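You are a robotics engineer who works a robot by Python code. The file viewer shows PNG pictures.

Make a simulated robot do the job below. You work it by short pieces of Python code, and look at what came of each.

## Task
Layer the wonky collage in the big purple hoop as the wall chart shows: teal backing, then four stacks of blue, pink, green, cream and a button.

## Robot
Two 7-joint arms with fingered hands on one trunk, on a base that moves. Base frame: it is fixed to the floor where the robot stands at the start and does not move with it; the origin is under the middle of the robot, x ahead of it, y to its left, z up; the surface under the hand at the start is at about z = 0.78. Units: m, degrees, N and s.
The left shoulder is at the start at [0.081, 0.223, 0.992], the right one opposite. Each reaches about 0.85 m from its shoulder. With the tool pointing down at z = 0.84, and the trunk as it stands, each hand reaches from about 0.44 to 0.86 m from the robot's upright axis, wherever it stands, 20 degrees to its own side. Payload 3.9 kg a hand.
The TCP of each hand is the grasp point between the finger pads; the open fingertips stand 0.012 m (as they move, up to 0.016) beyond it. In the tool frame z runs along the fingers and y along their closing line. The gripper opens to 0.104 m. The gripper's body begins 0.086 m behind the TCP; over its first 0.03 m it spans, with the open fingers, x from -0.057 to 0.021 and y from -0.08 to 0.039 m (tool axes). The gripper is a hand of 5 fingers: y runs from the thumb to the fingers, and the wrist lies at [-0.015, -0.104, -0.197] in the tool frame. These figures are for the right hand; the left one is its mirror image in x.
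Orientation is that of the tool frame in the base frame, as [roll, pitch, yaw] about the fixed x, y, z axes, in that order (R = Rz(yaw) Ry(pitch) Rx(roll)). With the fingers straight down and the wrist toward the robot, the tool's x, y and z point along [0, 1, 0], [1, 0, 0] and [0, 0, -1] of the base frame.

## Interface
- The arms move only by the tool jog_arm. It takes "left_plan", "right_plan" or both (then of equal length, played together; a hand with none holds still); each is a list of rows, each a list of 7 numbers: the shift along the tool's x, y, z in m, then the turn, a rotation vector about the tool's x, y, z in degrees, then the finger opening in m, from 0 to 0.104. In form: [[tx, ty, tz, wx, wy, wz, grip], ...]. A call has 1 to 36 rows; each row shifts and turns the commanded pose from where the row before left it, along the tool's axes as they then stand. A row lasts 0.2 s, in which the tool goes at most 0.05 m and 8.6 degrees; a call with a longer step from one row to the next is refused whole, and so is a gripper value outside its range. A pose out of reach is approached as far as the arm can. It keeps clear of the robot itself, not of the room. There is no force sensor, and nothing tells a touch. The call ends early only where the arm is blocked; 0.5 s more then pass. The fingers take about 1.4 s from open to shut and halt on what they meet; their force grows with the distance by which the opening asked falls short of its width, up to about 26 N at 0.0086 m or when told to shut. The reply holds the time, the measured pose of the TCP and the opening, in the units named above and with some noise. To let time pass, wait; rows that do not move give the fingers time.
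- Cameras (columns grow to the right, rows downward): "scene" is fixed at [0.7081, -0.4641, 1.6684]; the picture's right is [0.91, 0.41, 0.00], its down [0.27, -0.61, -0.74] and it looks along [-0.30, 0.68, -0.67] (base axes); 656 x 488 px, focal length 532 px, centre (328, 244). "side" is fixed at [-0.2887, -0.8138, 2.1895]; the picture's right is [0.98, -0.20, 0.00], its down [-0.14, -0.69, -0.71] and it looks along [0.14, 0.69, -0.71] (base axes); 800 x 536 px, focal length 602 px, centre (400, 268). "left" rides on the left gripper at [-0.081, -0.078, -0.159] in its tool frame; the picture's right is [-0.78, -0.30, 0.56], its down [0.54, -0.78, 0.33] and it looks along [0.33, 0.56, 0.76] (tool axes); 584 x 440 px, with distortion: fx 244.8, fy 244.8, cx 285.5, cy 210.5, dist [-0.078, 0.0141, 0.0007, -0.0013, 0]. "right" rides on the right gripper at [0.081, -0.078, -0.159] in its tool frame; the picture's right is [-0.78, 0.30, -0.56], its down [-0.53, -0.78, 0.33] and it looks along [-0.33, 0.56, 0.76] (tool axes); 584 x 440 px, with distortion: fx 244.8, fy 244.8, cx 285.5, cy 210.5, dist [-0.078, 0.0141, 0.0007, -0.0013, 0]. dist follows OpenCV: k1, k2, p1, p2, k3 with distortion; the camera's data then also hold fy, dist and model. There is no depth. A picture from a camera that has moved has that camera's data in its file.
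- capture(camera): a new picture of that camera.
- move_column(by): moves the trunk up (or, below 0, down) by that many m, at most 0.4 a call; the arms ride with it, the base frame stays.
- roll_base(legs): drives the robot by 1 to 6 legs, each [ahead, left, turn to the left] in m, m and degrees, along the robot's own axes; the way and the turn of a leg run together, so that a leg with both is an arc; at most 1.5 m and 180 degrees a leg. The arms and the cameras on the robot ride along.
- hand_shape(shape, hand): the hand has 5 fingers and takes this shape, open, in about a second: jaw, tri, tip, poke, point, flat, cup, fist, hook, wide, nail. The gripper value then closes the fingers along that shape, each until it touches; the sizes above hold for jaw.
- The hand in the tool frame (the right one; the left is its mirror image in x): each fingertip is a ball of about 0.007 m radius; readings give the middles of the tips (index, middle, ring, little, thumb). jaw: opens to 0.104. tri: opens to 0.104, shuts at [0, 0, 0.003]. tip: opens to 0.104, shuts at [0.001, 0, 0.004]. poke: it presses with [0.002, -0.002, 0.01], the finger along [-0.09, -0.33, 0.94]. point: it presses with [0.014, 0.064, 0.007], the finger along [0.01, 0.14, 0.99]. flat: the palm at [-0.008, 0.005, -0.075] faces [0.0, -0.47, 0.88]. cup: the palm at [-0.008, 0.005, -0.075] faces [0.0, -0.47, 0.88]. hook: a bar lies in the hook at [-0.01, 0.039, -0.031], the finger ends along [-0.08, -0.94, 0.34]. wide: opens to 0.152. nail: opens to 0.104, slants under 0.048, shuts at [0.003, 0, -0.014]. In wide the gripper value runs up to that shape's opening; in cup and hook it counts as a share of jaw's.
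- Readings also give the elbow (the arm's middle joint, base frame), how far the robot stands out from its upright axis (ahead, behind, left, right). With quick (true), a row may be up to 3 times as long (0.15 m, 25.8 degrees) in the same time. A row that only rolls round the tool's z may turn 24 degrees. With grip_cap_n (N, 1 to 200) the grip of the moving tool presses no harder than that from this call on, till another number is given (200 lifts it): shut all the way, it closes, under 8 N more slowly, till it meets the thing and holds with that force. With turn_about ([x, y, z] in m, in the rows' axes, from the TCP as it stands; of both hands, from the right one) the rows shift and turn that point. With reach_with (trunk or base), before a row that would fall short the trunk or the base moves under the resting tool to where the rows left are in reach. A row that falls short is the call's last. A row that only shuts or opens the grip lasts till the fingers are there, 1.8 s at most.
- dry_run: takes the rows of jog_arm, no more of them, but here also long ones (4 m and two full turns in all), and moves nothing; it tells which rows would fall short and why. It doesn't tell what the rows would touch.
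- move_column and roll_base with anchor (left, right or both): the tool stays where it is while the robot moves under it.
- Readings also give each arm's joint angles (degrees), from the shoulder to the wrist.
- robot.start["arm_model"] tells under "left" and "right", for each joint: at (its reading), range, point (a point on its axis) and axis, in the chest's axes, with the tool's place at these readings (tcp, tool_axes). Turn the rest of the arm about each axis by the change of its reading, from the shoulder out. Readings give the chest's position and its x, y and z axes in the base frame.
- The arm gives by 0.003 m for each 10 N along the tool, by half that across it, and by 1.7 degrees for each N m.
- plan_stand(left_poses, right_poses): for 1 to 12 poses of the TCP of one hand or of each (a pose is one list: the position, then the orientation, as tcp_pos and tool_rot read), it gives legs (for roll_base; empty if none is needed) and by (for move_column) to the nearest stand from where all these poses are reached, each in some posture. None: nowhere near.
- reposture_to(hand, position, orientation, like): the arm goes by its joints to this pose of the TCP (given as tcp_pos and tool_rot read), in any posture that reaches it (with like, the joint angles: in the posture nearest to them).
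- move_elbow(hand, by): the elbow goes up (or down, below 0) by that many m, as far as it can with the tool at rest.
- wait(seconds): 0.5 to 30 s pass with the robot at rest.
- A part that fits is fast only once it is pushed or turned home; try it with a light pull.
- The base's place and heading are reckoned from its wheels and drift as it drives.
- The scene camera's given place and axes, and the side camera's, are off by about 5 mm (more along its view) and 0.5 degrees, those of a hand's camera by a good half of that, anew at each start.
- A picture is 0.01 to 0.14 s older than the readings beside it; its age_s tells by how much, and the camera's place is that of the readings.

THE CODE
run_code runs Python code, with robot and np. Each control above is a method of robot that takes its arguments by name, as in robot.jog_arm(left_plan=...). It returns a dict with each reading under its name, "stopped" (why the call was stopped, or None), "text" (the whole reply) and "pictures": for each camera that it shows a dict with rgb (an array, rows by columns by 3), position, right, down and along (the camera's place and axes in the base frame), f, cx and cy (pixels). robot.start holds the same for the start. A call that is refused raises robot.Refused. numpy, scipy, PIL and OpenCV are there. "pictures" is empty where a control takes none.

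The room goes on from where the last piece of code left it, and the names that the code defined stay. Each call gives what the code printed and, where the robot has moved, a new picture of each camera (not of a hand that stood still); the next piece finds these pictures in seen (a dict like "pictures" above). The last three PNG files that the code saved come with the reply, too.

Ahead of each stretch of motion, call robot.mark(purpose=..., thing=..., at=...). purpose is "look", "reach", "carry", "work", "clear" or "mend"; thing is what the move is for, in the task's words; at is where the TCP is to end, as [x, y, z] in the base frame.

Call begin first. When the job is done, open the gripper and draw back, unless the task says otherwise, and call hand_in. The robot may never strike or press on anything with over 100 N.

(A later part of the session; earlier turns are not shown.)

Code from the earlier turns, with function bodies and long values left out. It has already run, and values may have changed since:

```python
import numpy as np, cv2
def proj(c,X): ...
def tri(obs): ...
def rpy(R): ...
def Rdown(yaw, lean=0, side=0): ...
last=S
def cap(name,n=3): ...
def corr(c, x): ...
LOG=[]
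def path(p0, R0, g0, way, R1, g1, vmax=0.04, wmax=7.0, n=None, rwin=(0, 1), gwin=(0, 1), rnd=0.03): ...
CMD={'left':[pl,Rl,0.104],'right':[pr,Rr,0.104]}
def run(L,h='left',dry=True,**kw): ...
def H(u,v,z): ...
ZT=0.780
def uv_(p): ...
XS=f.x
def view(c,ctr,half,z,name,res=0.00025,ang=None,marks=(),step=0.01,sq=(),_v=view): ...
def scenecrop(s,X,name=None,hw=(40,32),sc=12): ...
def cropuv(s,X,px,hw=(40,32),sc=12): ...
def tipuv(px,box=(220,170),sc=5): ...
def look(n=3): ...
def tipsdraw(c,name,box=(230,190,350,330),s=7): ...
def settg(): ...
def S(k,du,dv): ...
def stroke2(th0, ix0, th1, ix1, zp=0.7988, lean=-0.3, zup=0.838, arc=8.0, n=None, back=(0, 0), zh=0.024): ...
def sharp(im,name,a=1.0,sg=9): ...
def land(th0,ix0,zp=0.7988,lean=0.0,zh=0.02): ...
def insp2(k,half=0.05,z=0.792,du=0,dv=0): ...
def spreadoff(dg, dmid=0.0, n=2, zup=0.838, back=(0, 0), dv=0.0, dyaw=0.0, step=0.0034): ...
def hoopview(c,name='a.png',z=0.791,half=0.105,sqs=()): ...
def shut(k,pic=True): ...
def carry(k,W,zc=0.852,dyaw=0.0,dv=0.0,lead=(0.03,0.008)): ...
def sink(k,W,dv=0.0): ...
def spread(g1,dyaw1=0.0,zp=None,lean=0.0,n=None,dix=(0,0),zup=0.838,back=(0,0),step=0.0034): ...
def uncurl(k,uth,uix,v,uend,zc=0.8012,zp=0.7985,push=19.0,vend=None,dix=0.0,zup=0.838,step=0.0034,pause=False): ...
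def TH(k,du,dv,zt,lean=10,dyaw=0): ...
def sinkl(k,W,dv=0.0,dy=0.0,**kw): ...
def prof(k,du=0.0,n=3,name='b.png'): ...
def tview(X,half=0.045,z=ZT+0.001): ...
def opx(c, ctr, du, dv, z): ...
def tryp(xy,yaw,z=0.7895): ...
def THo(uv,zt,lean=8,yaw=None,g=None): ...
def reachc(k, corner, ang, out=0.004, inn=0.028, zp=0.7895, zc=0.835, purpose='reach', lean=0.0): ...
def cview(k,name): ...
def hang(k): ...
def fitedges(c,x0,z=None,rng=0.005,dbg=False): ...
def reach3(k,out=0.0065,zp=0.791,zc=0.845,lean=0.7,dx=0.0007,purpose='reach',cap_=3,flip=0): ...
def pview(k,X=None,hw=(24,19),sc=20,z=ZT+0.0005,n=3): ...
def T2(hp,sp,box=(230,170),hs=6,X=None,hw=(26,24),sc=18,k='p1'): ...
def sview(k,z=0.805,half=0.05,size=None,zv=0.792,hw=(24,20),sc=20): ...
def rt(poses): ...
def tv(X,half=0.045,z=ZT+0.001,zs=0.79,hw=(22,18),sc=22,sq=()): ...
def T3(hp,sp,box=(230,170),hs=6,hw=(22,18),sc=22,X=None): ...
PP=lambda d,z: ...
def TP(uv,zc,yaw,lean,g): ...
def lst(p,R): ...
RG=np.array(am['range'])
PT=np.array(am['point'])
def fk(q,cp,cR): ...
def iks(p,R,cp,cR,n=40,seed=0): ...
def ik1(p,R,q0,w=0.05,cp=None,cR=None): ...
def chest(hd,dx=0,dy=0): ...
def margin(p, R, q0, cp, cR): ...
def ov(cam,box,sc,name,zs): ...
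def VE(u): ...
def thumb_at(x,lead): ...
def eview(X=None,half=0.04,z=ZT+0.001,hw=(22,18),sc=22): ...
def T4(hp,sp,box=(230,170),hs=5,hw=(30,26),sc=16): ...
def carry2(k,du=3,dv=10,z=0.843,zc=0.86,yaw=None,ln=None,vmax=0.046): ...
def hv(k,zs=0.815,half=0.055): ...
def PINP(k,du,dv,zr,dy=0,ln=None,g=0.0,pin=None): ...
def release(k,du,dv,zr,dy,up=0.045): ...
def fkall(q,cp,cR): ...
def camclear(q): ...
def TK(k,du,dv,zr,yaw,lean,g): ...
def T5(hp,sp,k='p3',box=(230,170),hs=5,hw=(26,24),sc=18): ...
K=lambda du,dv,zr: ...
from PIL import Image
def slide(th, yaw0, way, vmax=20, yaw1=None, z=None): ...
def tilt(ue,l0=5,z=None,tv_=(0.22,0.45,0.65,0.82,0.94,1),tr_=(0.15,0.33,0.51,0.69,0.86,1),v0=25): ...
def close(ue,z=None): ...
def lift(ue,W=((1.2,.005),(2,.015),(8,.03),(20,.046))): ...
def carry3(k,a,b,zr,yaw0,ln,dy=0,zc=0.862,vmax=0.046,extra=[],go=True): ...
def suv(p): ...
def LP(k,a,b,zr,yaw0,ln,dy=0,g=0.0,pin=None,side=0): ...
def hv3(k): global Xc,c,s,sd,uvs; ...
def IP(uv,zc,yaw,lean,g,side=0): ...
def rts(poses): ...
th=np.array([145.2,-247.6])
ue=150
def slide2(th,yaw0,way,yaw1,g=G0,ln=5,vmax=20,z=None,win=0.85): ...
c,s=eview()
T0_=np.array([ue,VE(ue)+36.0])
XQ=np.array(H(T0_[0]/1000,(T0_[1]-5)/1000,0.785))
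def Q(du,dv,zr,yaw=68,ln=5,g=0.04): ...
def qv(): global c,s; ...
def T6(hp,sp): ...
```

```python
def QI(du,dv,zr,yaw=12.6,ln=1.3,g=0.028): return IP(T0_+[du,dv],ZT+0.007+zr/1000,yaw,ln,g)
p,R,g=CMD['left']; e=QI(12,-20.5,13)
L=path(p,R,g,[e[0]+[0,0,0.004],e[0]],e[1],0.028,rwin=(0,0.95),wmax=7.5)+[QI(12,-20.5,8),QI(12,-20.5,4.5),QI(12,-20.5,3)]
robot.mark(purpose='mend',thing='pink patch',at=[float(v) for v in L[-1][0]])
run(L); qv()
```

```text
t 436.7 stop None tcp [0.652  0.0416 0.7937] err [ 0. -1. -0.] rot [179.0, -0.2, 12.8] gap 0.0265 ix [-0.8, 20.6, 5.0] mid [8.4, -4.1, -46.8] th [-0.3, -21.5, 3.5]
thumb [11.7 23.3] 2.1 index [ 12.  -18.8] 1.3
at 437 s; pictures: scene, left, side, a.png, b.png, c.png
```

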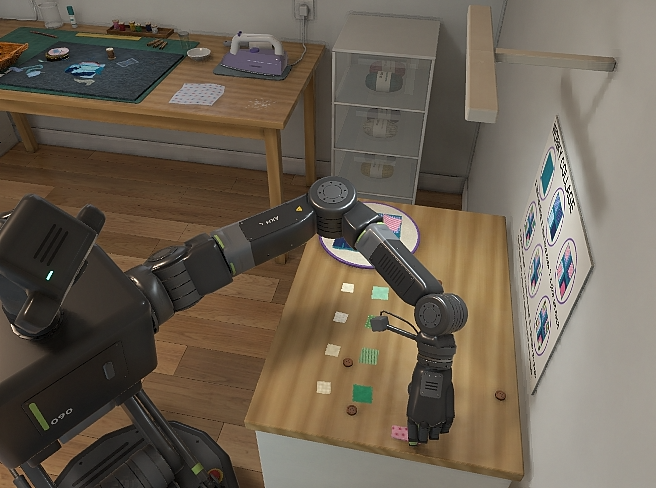

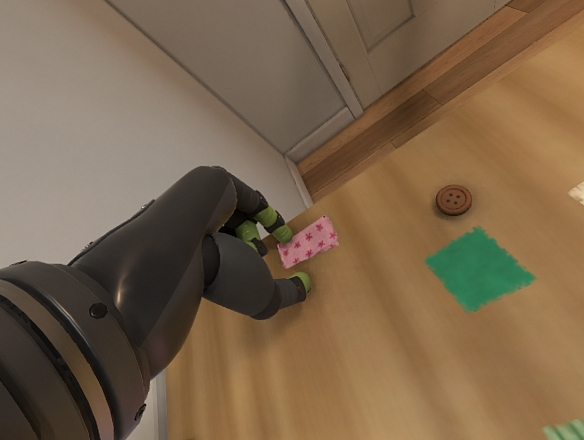

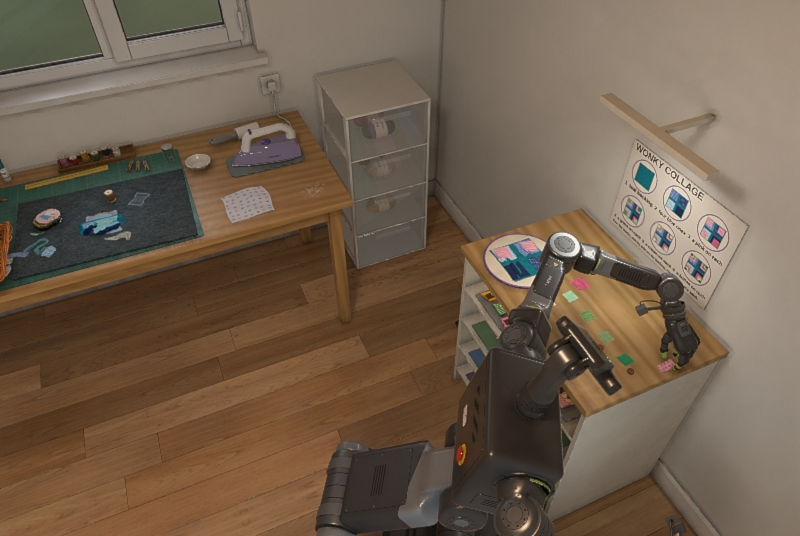

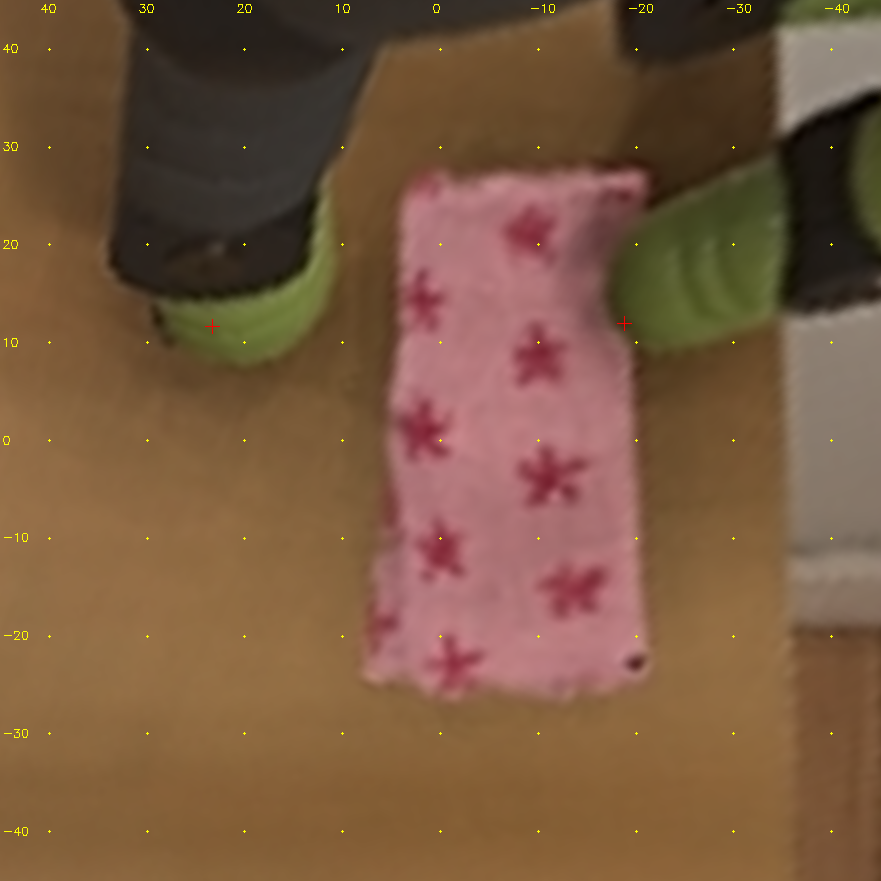

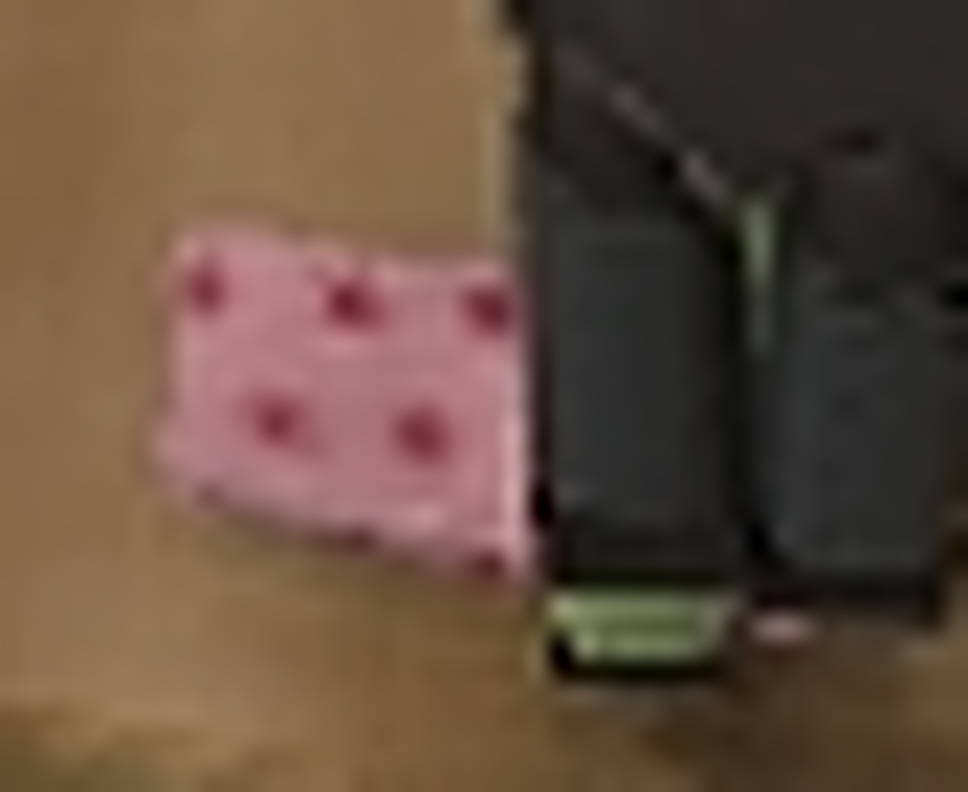

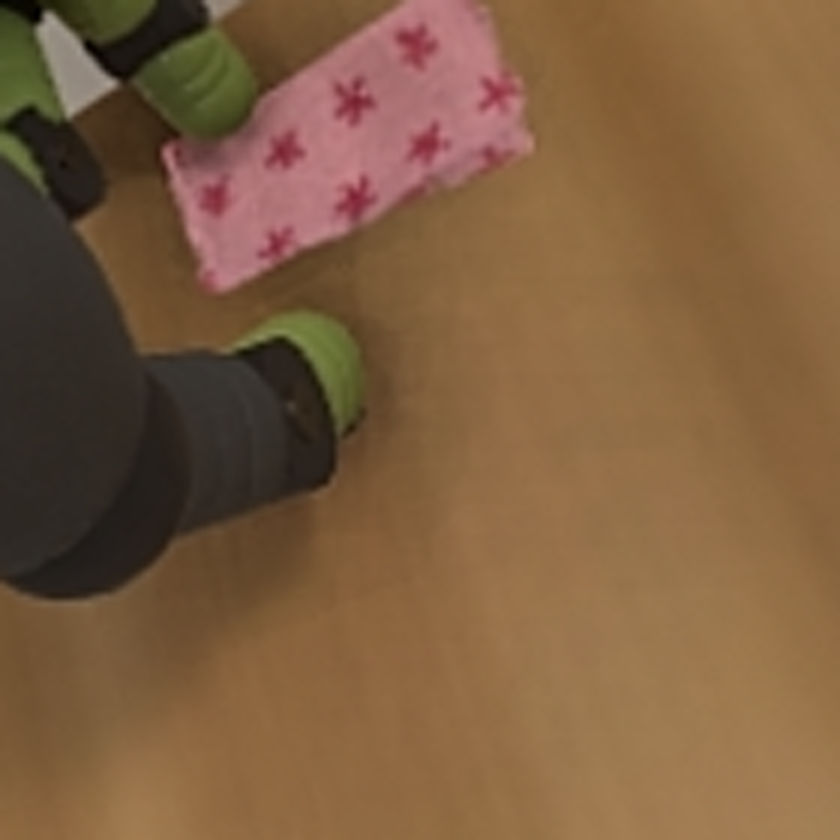

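```python
for hp,sp in [((497,93),(203,287)),((427,143),(348,300)),((355,201),(488,310)),((416,45),(273,420)),((353,100),(422,437))]: print(T6(hp,sp))
cc=look(8); Image.fromarray(cv2.resize(cc['rgb'][210:275,272:345],None,fx=14,fy=14,interpolation=cv2.INTER_LANCZOS4)).save('c.png')
sd=cap('side',8); uvs=proj(sd,XQ).round().astype(int)
Image.fromarray(cv2.resize(sd['rgb'][uvs[1]-14:uvs[1]+14,uvs[0]-14:uvs[0]+18],None,fx=28,fy=28,interpolation=cv2.INTER_CUBIC)).save('b.png')
```

```text
([-24.0, 0.7], np.float64(5.5), np.float64(0.2))
([-12.6, 2.0], np.float64(5.5), np.float64(0.5))
([-0.8, 3.9], np.float64(5.3), np.float64(0.0))
([-17.1, -10.5], np.float64(6.8), np.float64(0.2))
([-5.3, -8.8], np.float64(5.6), np.float64(0.4))
at 437 s; pictures: c.png, b.png
```

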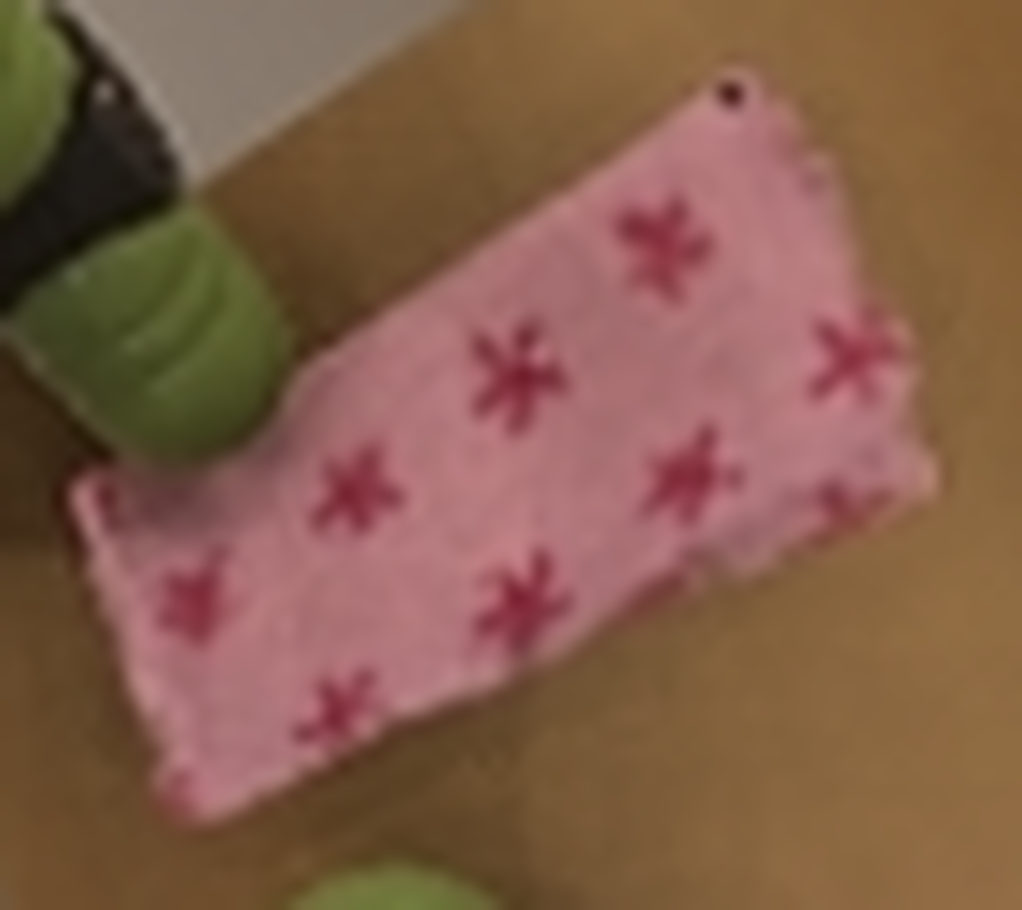

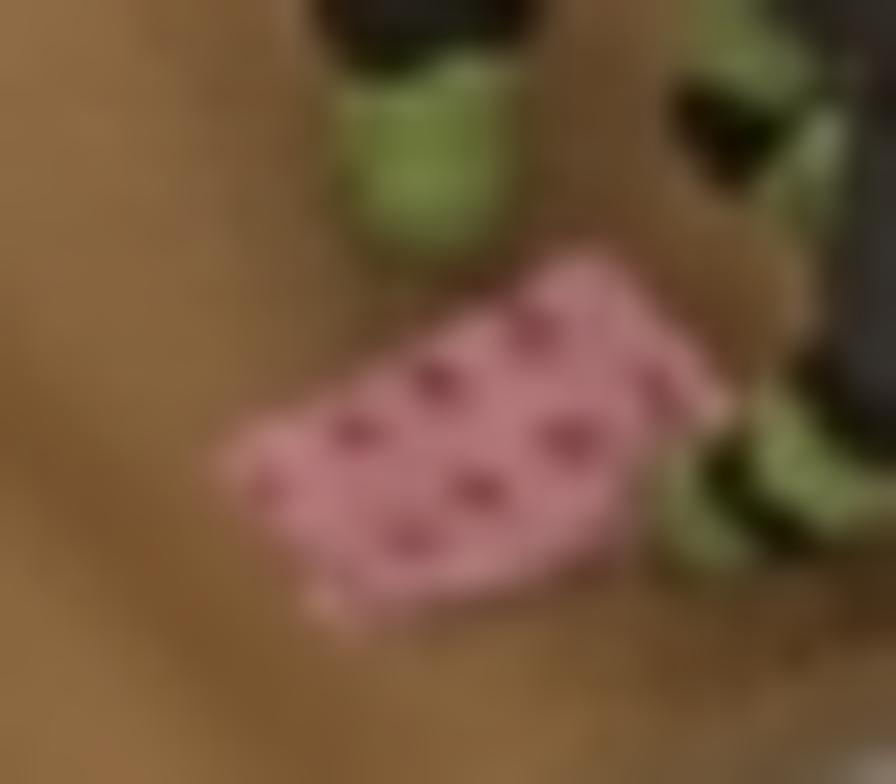

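```python
for u_ in (165,130,110):
  for ln in (10,14,18):
    v_=VE(u_)
    B=[IP((u_,v_+45),ZT+0.009,100,0,0.028),IP((u_,v_+45),ZT+0.009,192.6,0,0.028),IP((u_,v_+22),ZT+0.009,192.6,ln,0.028),IP((u_,v_+22),ZT+0.009,192.6,0,0.0)]
    print(u_,ln,rts(B)[:200])
```

```text
165 10 OK
165 14 left hand would fall short: row 3 (row 3: joint 2, 6 at its end (1 is at the shoulder); short by 0.008 m and 4.0 degrees; another posture of the arm reaches the last pose; with reach_with the robot lo
165 18 left hand would fall short: row 3, 4 (row 3: joint 2, 6 at its end (1 is at the shoulder); short by 0.011 m and 7.0 degrees; another posture of the arm reaches the last pose; with reach_with the robot
130 10 OK
130 14 left hand would fall short: row 3 (row 3: joint 2, 6 at its end (1 is at the shoulder); short by 0.005 m and 3.0 degrees; another posture of the arm reaches the last pose; with reach_with the robot lo
130 18 left hand would fall short: row 3 (row 3: joint 2, 6 at its end (1 is at the shoulder); short by 0.009 m and 6.0 degrees; another posture of the arm reaches the last pose; with reach_with the robot lo
110 10 OK
110 14 left hand would fall short: row 3 (row 3: joint 2, 6 at its end (1 is at the shoulder); short by 0.004 m and 2.0 degrees; another posture of the arm reaches the last pose; with reach_with the robot lo
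110 18 left hand would fall short: row 3 (row 3: joint 2, 6 at its end (1 is at the shoulder); short by 0.008 m and 5.0 degrees; another posture of the arm reaches the last pose; with reach_with the robot lo
at 437 s; pictures: scene, side
```

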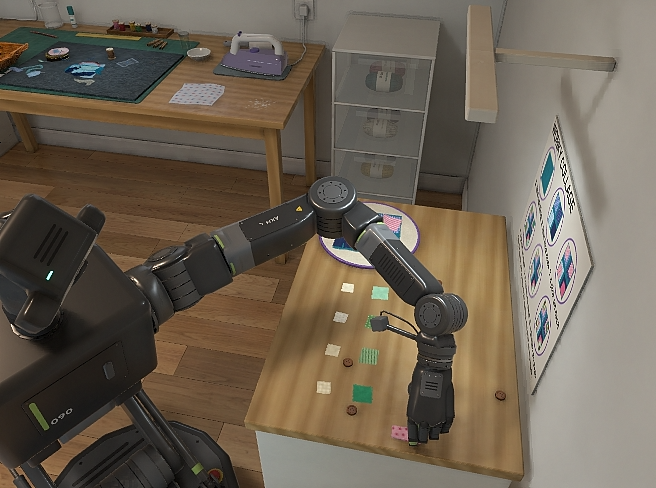

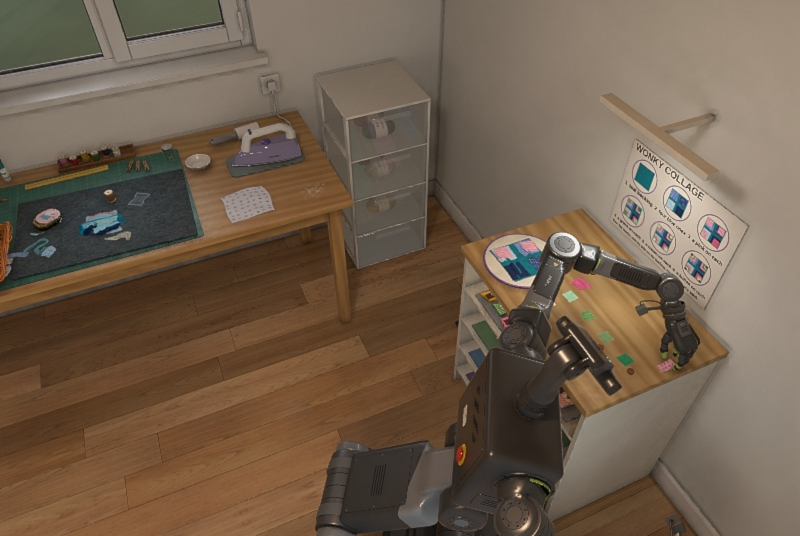

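```python
i0=T0_+[12,-20.5]; ue=140
def IQ(du,dv,zr,yaw=192.6,ln=0,g=0.028,side=0): return IP((ue+du,VE(ue)+dv),ZT+0.007+zr/1000,yaw,ln,g,side)
n=23; L=[IP(i0,ZT+0.007+0.002,12.6,-1,0.028)]
for i in range(1,n+1):
    t=i/n; yaw=12.6+180*t
    dv=np.interp(t,[0,0.3,0.72,1],[i0[1]-VE(i0[0]),46,46,23.5]); du=(i0[0]-ue)*(1-t)
    L.append(IQ(du,dv,1.8,yaw,-1))
print(rts(L+[IQ(0,23.5,1.8,ln=10)]))
for sd_ in (-10,10): print(sd_,rts(L+[IQ(0,23.5,1.8,ln=15,side=sd_)])[:150])
robot.mark(purpose='mend',thing='pink patch',at=[float(v) for v in L[-1][0]])
run(L); print(last['left_joint angles'])
T0_=np.array([ue,VE(ue)]); XQ=np.array(H(ue/1000,(VE(ue)+8)/1000,0.785)); qv()
```

```text
OK
-10 OK
10 left hand would fall short: row 25 (row 25: joint 2, 6 at its end (1 is at the shoulder); short by 0.003 m and 7.0 degrees; another posture of the arm
t 442.7 stop None tcp [0.6376 0.0038 0.7919] err [ 0.5  0.3 -1.5] rot [-179.2, 0.1, -167.4] gap 0.0297 ix [-0.4, 21.5, 3.9] mid [7.9, -4.8, -46.8] th [-0.3, -21.5, 3.5]
[-51.5, 142.2, 51.1, 87.5, 99.9, -103.1, 161.6]
thumb [  1.3   -19.945] 2.5 index [ 0.8   23.055] 1.6
at 444 s; pictures: scene, left, side, a.png, b.png, c.png
```

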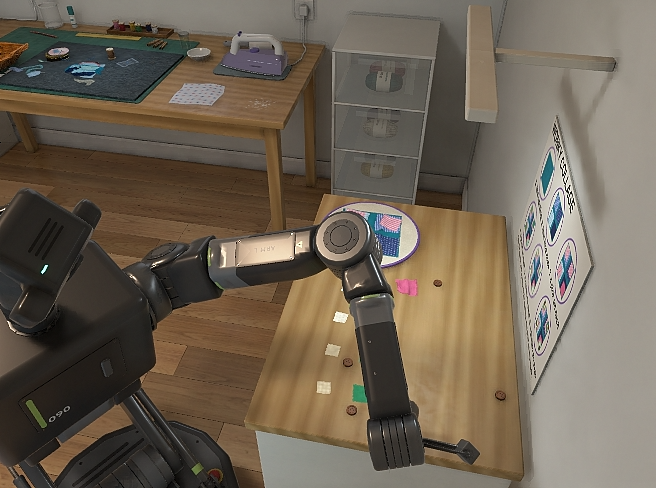

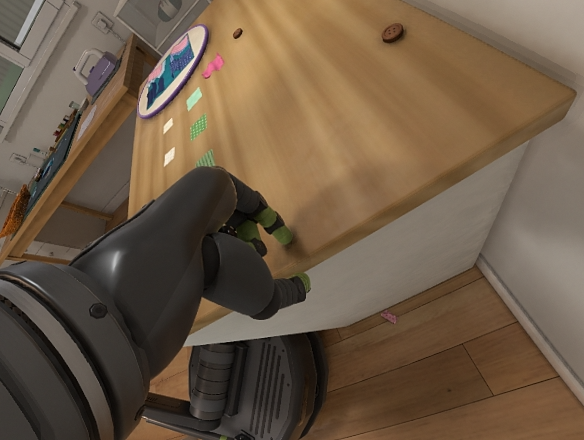

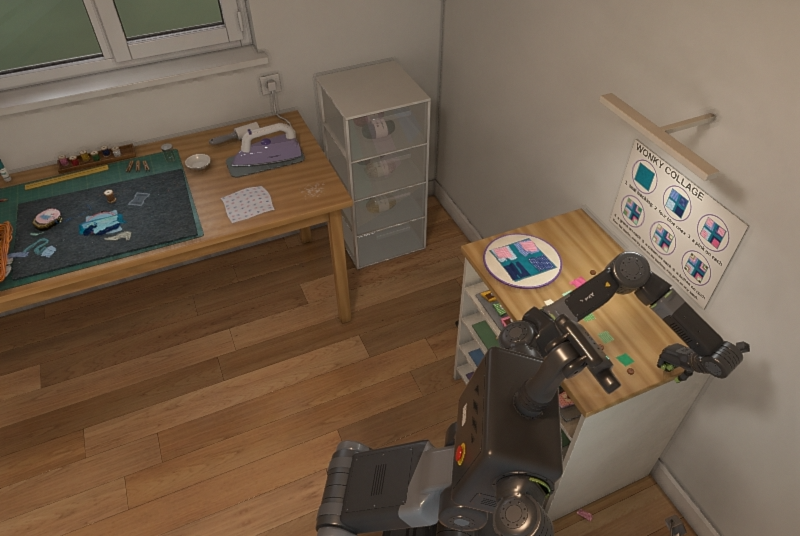

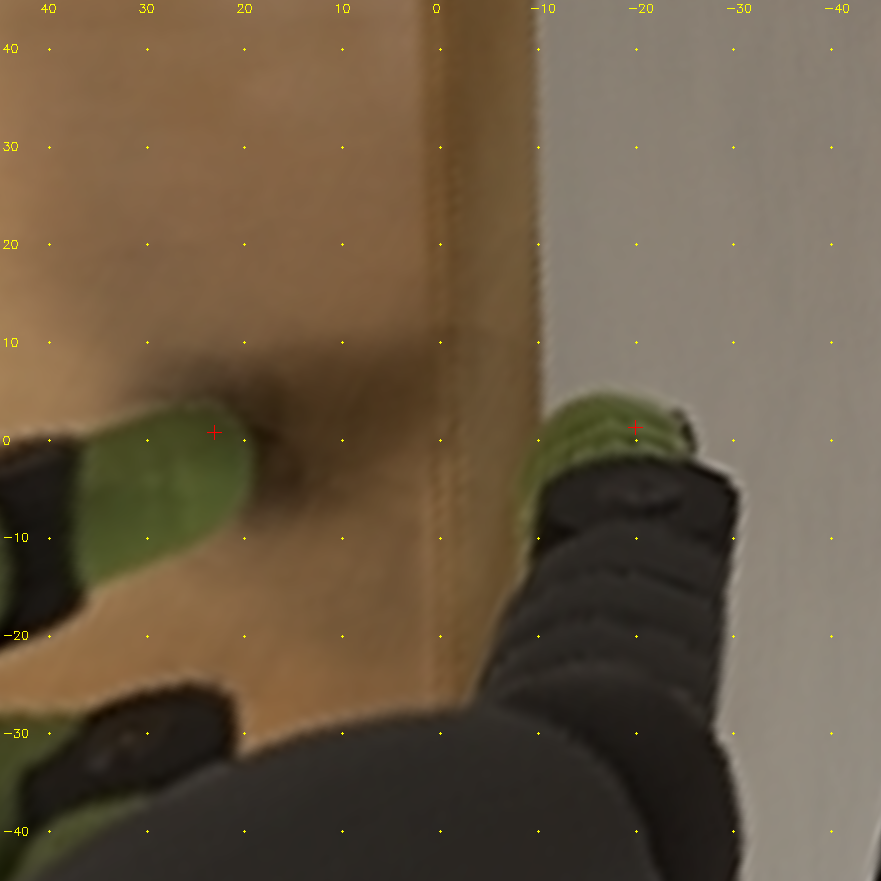

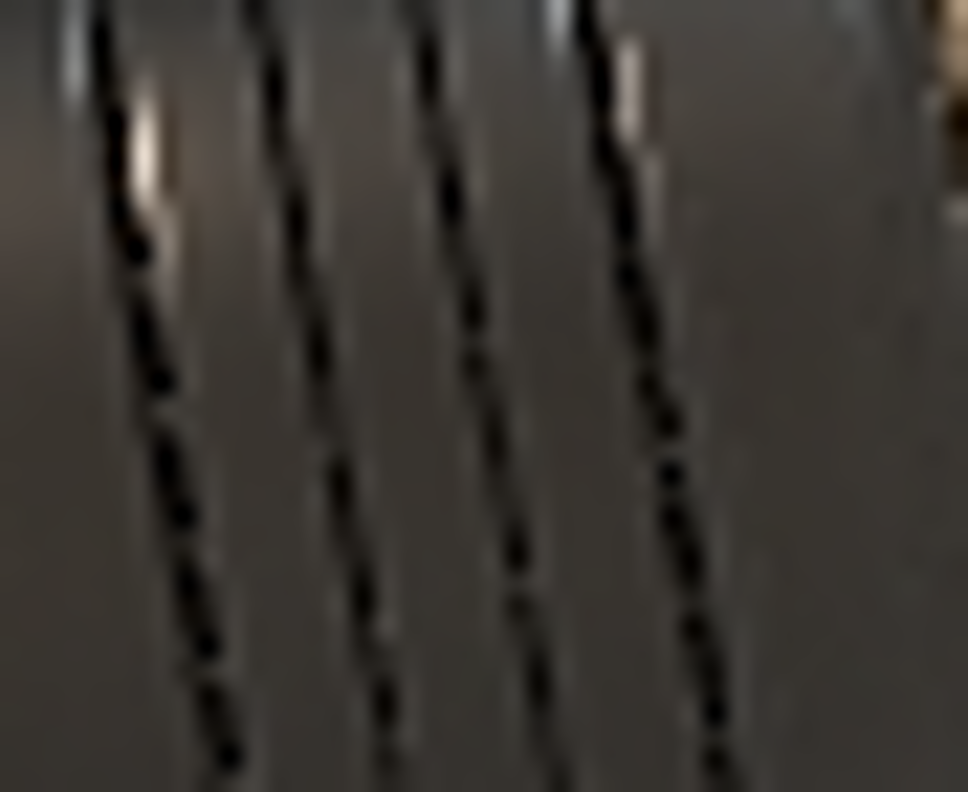

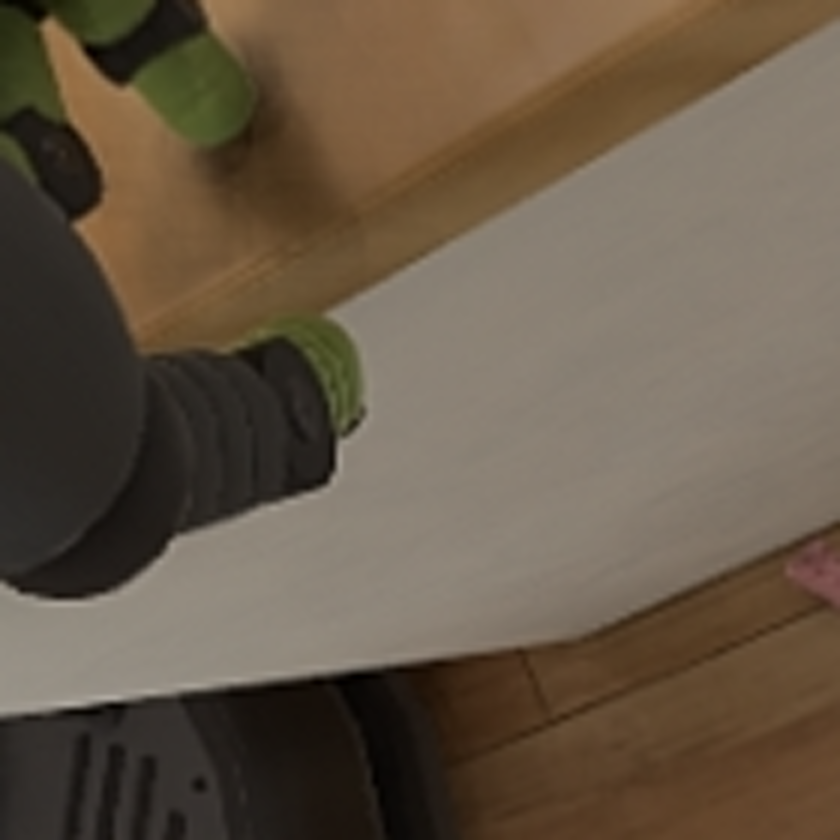

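```python
c=look(8); sd=cap('side',8)
Image.fromarray(cv2.resize(c['rgb'][297:337,363:413],None,fx=18,fy=18,interpolation=cv2.INTER_LANCZOS4)).save('a.png')
Image.fromarray(cv2.resize(sd['rgb'][500:532,565:605],None,fx=22,fy=22,interpolation=cv2.INTER_CUBIC)).save('b.png')
Image.fromarray(cv2.resize(c['rgb'],None,fx=2,fy=2,interpolation=cv2.INTER_LANCZOS4)).save('c.png')
P,e=tri([(c,np.array([388.5,317.])),(sd,np.array([585,516.]))]); print(P,e,uv_(P))
print({k:last[k] for k in last if k not in('pictures','text')})
print(robot.start['text'][:1500])
for yaw in (0,45,90,135):
  for ln in (0,20,-20):
    try: print(yaw,ln,robot.plan_stand(left_poses=[[float(P[0]),float(P[1]),0.012]+[float(v) for v in rpy(Rdown(yaw,ln))]]) ['text'][:200])
    except Exception as e: print(yaw,ln,e)
```

```text
[ 0.5400095  -0.05096843  0.01272347] [array([2.1, 2.3]), array([-2.1, -2. ])] [  33.6 -594.2]
{'stopped': None, 'time': 442.7, 'left_tcp_pos': [0.6376, 0.0038, 0.7919], 'left_tool_rot': [-179.2, 0.1, -167.4], 'left_finger_gap': 0.0297, 'left_shape': 'tip', 'left_fingertips': [[-0.0004, 0.0215, 0.0039], [0.0079, -0.0048, -0.0468], [0.0249, -0.0062, -0.0551], [0.0362, -0.0085, -0.0614], [-0.0003, -0.0215, 0.0035]], 'left_joint angles': [-51.5, 142.2, 51.1, 87.5, 99.9, -103.1, 161.6], 'left_elbow': [0.4748, 0.1361, 1.0944], 'right_tcp_pos': [0.2698, -0.6148, 1.0], 'right_tool_rot': [180.0, -0.1, 61.1], 'right_finger_gap': 0.1036, 'right_shape': 'jaw', 'right_fingertips': [[0.0059, 0.0578, 0.0028], [-0.0113, 0.0587, 0.0031], [-0.028, 0.0593, -0.0002], [-0.0427, 0.0577, -0.0191], [0.0, -0.0588, 0.0023]], 'right_joint angles': [132.3, 86.1, -70.8, 128.6, -88.2, 102.6, -130.0], 'right_elbow': [-0.0392, -0.7033, 1.0234], "left joints allow a turn about the tool's z of": [320.0, -20.0], 'trunk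 travel left (down, up)': [-0.125, 0.266], 'robot x, y, heading': [0.0315, -0.1478, -18.8], 'stands out': [0.625, 0.439, 0.491, 0.618], 'chest position': [0.0705, -0.162, 1.0036], 'chest axes': [[0.9163, -0.316, -0.2459], [0.3261, 0.9453, 0.0007], [0.2323, -0.0808, 0.9693]]}
time: 0.0
left_tcp_pos: [0.349, 0.424, 1.0031]
left_tool_rot: [-179.9, 0.1, 90.1]
left_finger_gap: 0.1036
left_shape: jaw
left_fingertips: [[-0.0054, 0.0574, 0.0022], [0.0113, 0.0589, 0.0035], [0.0283, 0.0606, 0.0002], [0.0424, 0.0577, -0.019], [-0.0002, -0.0589, 0.0023]]
left_joint angles: [24.5, 81.3, 46.8, 121.9, 93.8, -110.7, 27.3]
left_elbow: [0.0982, 0.5506, 0.9599]
right_tcp_pos: [0.5337, 0.0174, 1.0205]
right_tool_rot: [180.0, 0.1, 90.0]
right_finger_gap: 0.1037
right_shape: jaw
right_fingertips: [[0.0059, 0.0578, 0.0028], [-0.0113, 0.0587, 0.0031], [-0.028, 0.0593, -0.0002], [-0.0427, 0.0577, -0.0191], [0.0, -0.0588, 0.0023]]
right_joint angles: [121.1, 12.1, -68.7, 91.1, -110.4, 106.2, -107.6]
right_elbow: [0.3896, -0.2747, 1.0931]
trunk travel left (down, up): [-0.125, 0.266]
robot x, y, heading: [-0.0009, -0.0034, -0.1]
stands out: [0.61, 0.439, 0.619, 0.34]
chest position: [0.0436, 0.0013, 1.0008]
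chest axes: [[0.9681, -0.0005, -0.2505], [0.0, 1.0, -0.002], [0.2505, 0.002, 0.9681]]
0 0 legs: None
by: None
0 20 legs: None
by: None
0 -20 legs: None
by: None
45 0 legs: None
by: None
45 20 legs: None
by: None
45 -20 legs: None
by: None
90 0 legs: None
by: None
90 20 legs: None
by: None
90 -20 legs: None
by: None
135 0 legs: None
by: None
135 20 legs: None
by: None
135 -20 legs: None
by: None
at 444 s; pictures: scene, side, a.png, b.png, c.png
```

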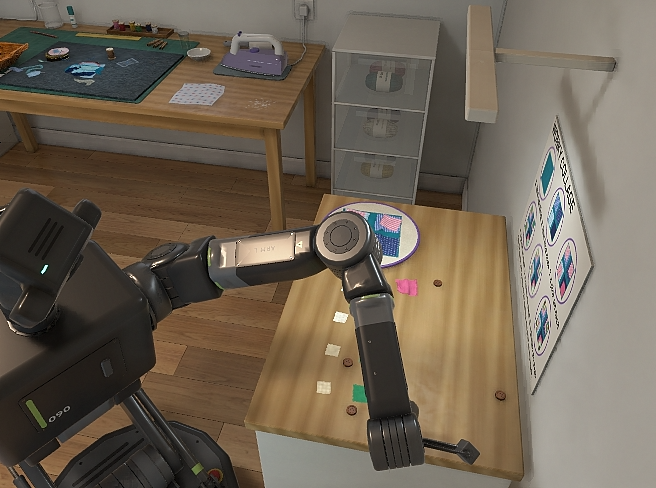

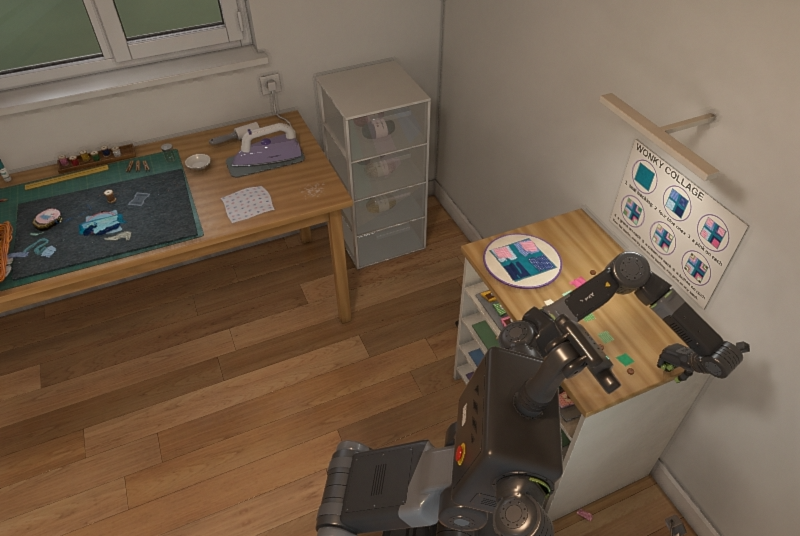

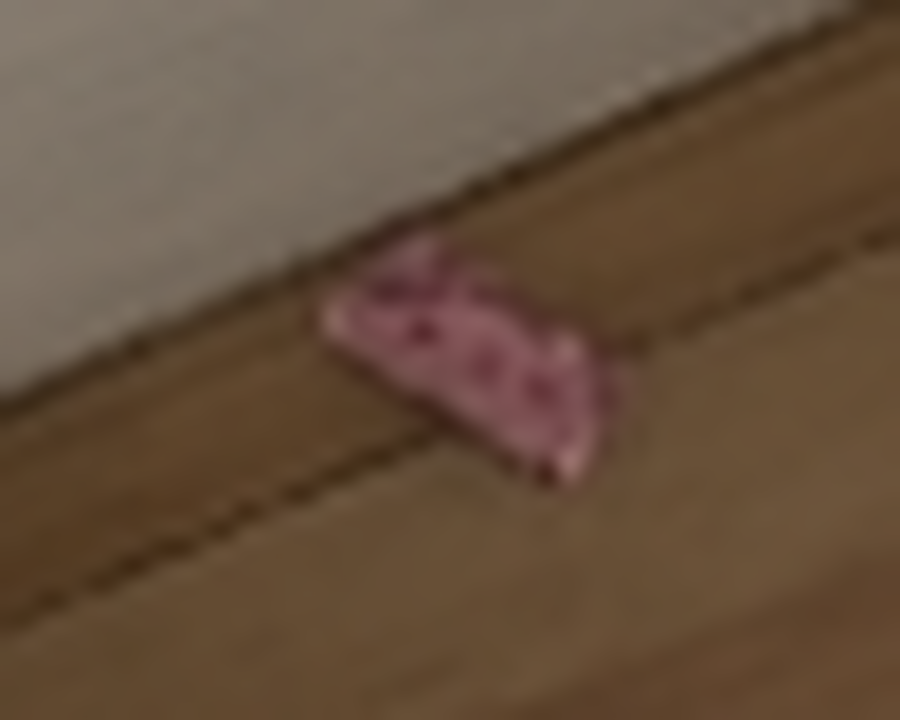

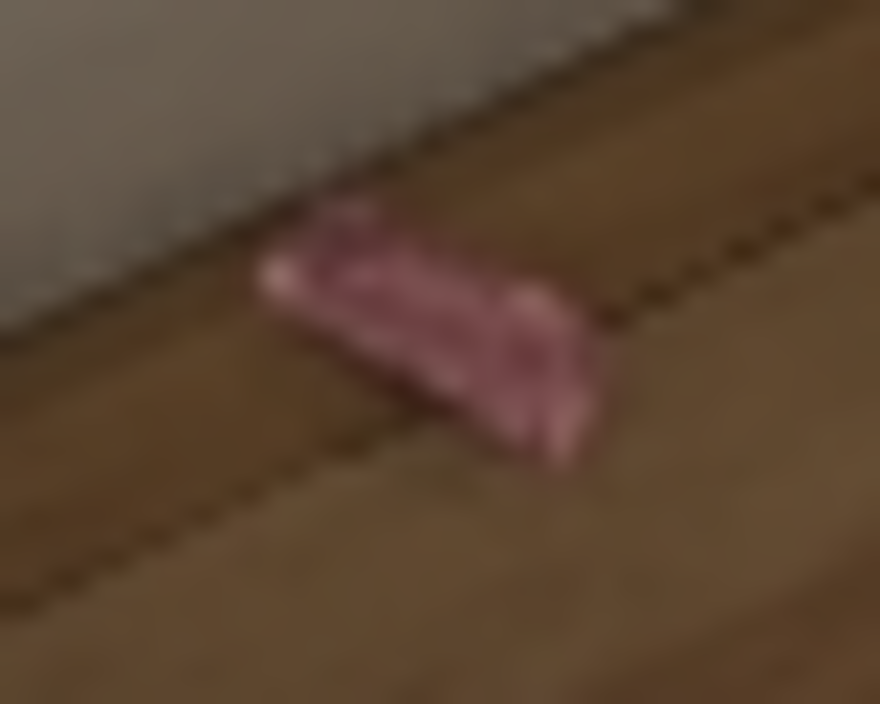

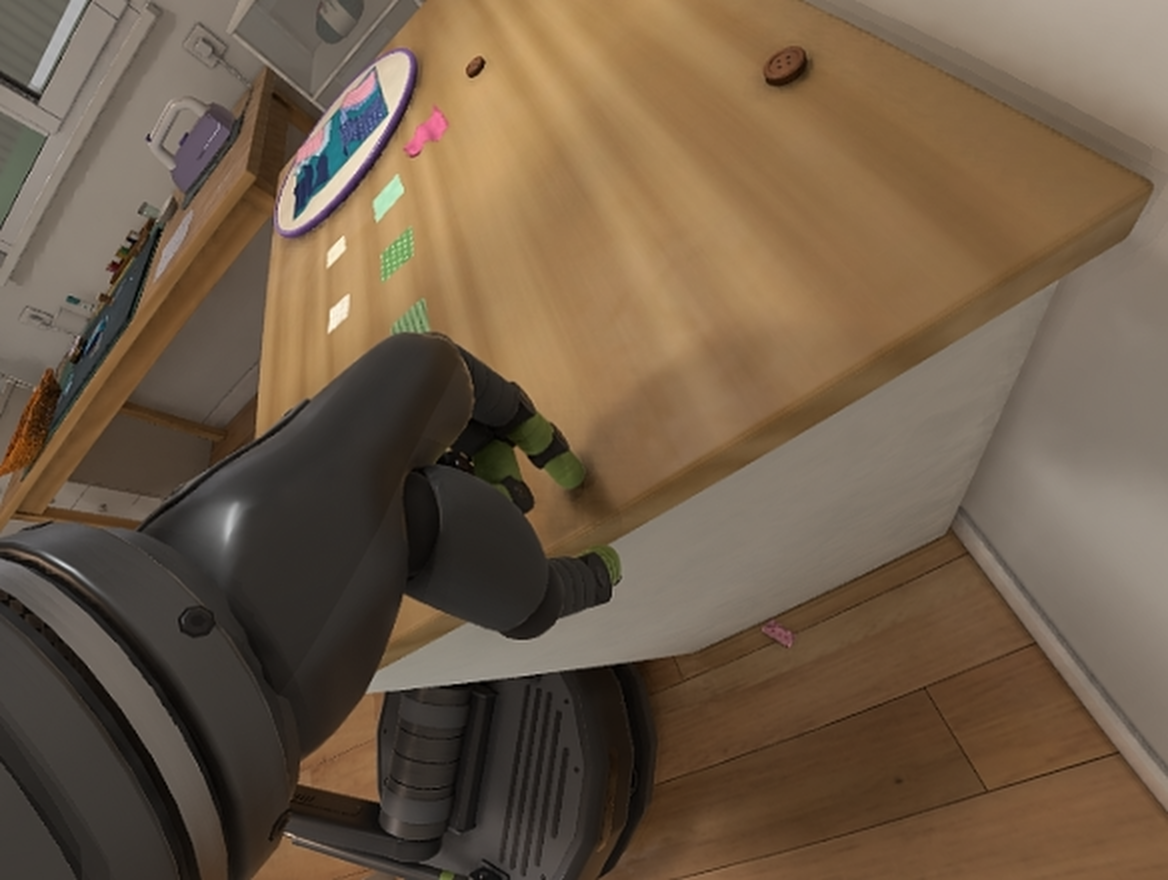

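```python
am=robot.start['arm_model']; 
for h in ('left',):
    print(h,{k:v for k,v in am[h].items()} if isinstance(am[h],dict) else am[h])
J,p,R=fkall(np.array(last['left_joint angles']),np.array(last['chest position']),np.array(last['chest axes']).T)
print(J.round(3),p); print(np.linalg.norm(np.diff(np.vstack([J,p]),axis=0),axis=1).round(3))
def ps(z,yaw,ln,side=0,h='left'):
    r=robot.plan_stand(**{h+'_poses':[[0.54,-0.3,z]+[float(v) for v in rpy(Rdown(yaw,ln,side))]]}); return r
for yaw,ln in ((90,0),(90,-28),(0,-28),(180,-28),(90,-15)):
    lo,hi=0.0,0.7; best=None
    for i in range(6):
        m=(lo+hi)/2; r=ps(m,yaw,ln)
        if r['legs'] is None: lo=m
        else: hi=m; best=r
    print(yaw,ln,round(hi,3),best and (best['legs'],best['by']))
```

```text
left {'at': [24.53, 81.33, 46.81, 121.92, 93.77, -110.72, 27.28], 'range': [[-66.0, 170.0], [-23.0, 147.0], [-147.0, 147.0], [2.0, 144.0], [-164.0, 164.0], [-115.0, 115.0], [-172.0, 172.0]], 'point': [[0.0381, 0.1515, 0.0006], [0.038, 0.221, 0.0007], [0.0441, 0.3182, -0.0125], [0.0649, 0.5471, -0.0247], [0.0926, 0.5234, 0.0671], [0.1419, 0.4347, 0.246], [0.185, 0.4349, 0.2118]], 'axis': [[0.0005, -1.0, -0.002], [0.909, -0.0004, 0.4167], [-0.0623, -0.9889, 0.1351], [0.9448, -0.1021, -0.3114], [-0.2401, 0.431, -0.8698], [-0.2847, -0.8879, -0.3614], [-0.7831, -0.0021, 0.6219]], 'slides': [False, False, False, False, False, False, False], 'tcp': [0.2926, 0.4203, 0.0813], 'tool_axes': [[-0.0005, 1.0, 0.0028], [0.968, -0.0002, 0.2511], [0.2511, 0.0028, -0.968]]}
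[[ 0.155 -0.031  0.995]
 [ 0.178  0.035  0.995]
 [ 0.264  0.069  1.027]
 [ 0.475  0.131  1.095]
 [ 0.54   0.062  1.067]
 [ 0.641 -0.1    0.992]
 [ 0.634 -0.068  0.948]] [0.63445211 0.002524   0.79375038]
[0.069 0.098 0.23  0.099 0.206 0.055 0.17 ]
90 0 0.077 ([[0.225, -0.225, 0.0]], -0.1)
90 -28 0.044 ([[0.375, -0.225, 0.0]], -0.1)
0 -28 0.044 ([[0.45, -0.3, 0.0], [0.0, 0.0, 15.0]], -0.1)
180 -28 0.044 ([[0.3, -0.225, 0.0]], -0.1)
90 -15 0.055 ([[0.3, -0.225, 0.0]], -0.1)
at 444 s; pictures: scene, side
```

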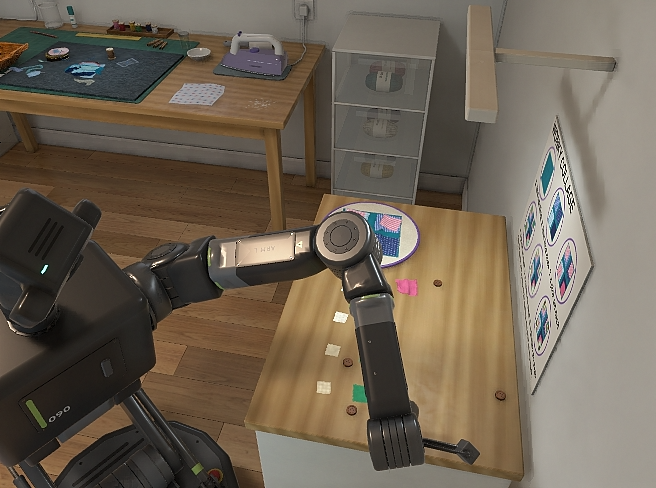

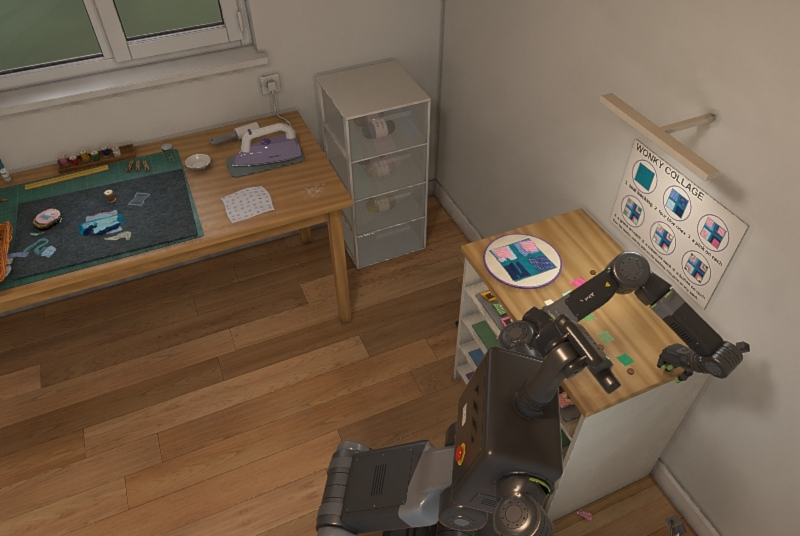

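```python
rows_=[]
for r in LOG:
    if 'chest position' not in r: continue
    x,y,h=r['robot x, y, heading']; cp=np.array(r['chest position']); A=np.array(r['chest axes'])
    fw=(cp[0]-x)*np.cos(np.radians(h))+(cp[1]-y)*np.sin(np.radians(h))
    rows_.append((cp[2],fw,np.degrees(np.arcsin(-A[0][2])),*r['trunk travel left (down, up)']))
rows_=np.array(rows_); o=np.argsort(rows_[:,0]); print(rows_[o][np.linspace(0,len(o)-1,12).astype(int)].round(4))
# longest reach of the arm from the shoulder
from scipy.optimize import minimize
I3=np.eye(3); sh=PT[1]
def far(pt):
    best=None
    for k in range(12):
        q0=np.random.uniform(RG[:,0],RG[:,1])
        o=minimize(lambda q:-np.linalg.norm((lambda a:a[0]+a[1]@pt)(fk(q,np.zeros(3),I3))-sh),q0,bounds=RG)
        if best is None or o.fun<best.fun: best=o
    return round(-best.fun,4),best.x.round()
print('tcp',far(np.zeros(3))); print('point',far(np.array([-0.014,0.064,0.0])))
for z in (0.05,0.04,0.03,0.02):
  for ln in (-28,-15,0):
    r=ps(z,90,ln); print(z,ln,r['legs'],r['by'])
```

```text
[[ 0.9983  0.0436 14.7677 -0.125   0.266 ]
 [ 1.0001  0.0447 14.4834 -0.125   0.266 ]
 [ 1.0011  0.0453 14.4657 -0.125   0.266 ]
 [ 1.0019  0.0442 14.3355 -0.125   0.266 ]
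 [ 1.0025  0.0442 14.3533 -0.125   0.266 ]
 [ 1.0029  0.0438 14.2173 -0.127   0.264 ]
 [ 1.0031  0.0441 14.2941 -0.125   0.266 ]
 [ 1.0042  0.0429 14.1346 -0.125   0.266 ]
 [ 1.005   0.0455 14.1759 -0.127   0.264 ]
 [ 1.0051  0.0451 14.1464 -0.127   0.264 ]
 [ 1.0066  0.039  13.9161 -0.13    0.261 ]
 [ 1.0107  0.0378 13.5916 -0.13    0.261 ]]
tcp (np.float64(0.855), array([-42., 119.,  85.,   7., -20., -13., 150.]))
point (np.float64(0.8924), array([ 148.,    5.,  128.,    7.,  -33.,    4., -104.]))
0.05 -28 [[0.375, -0.225, 0.0]] -0.1
0.05 -15 [[0.3, -0.225, 0.0]] -0.1
0.05 0 None None
0.04 -28 [[0.375, -0.225, 0.0]] -0.1
0.04 -15 None None
0.04 0 None None
0.03 -28 None None
0.03 -15 None None
0.03 0 None None
0.02 -28 None None
0.02 -15 None None
0.02 0 None None
at 444 s; pictures: scene, side
```

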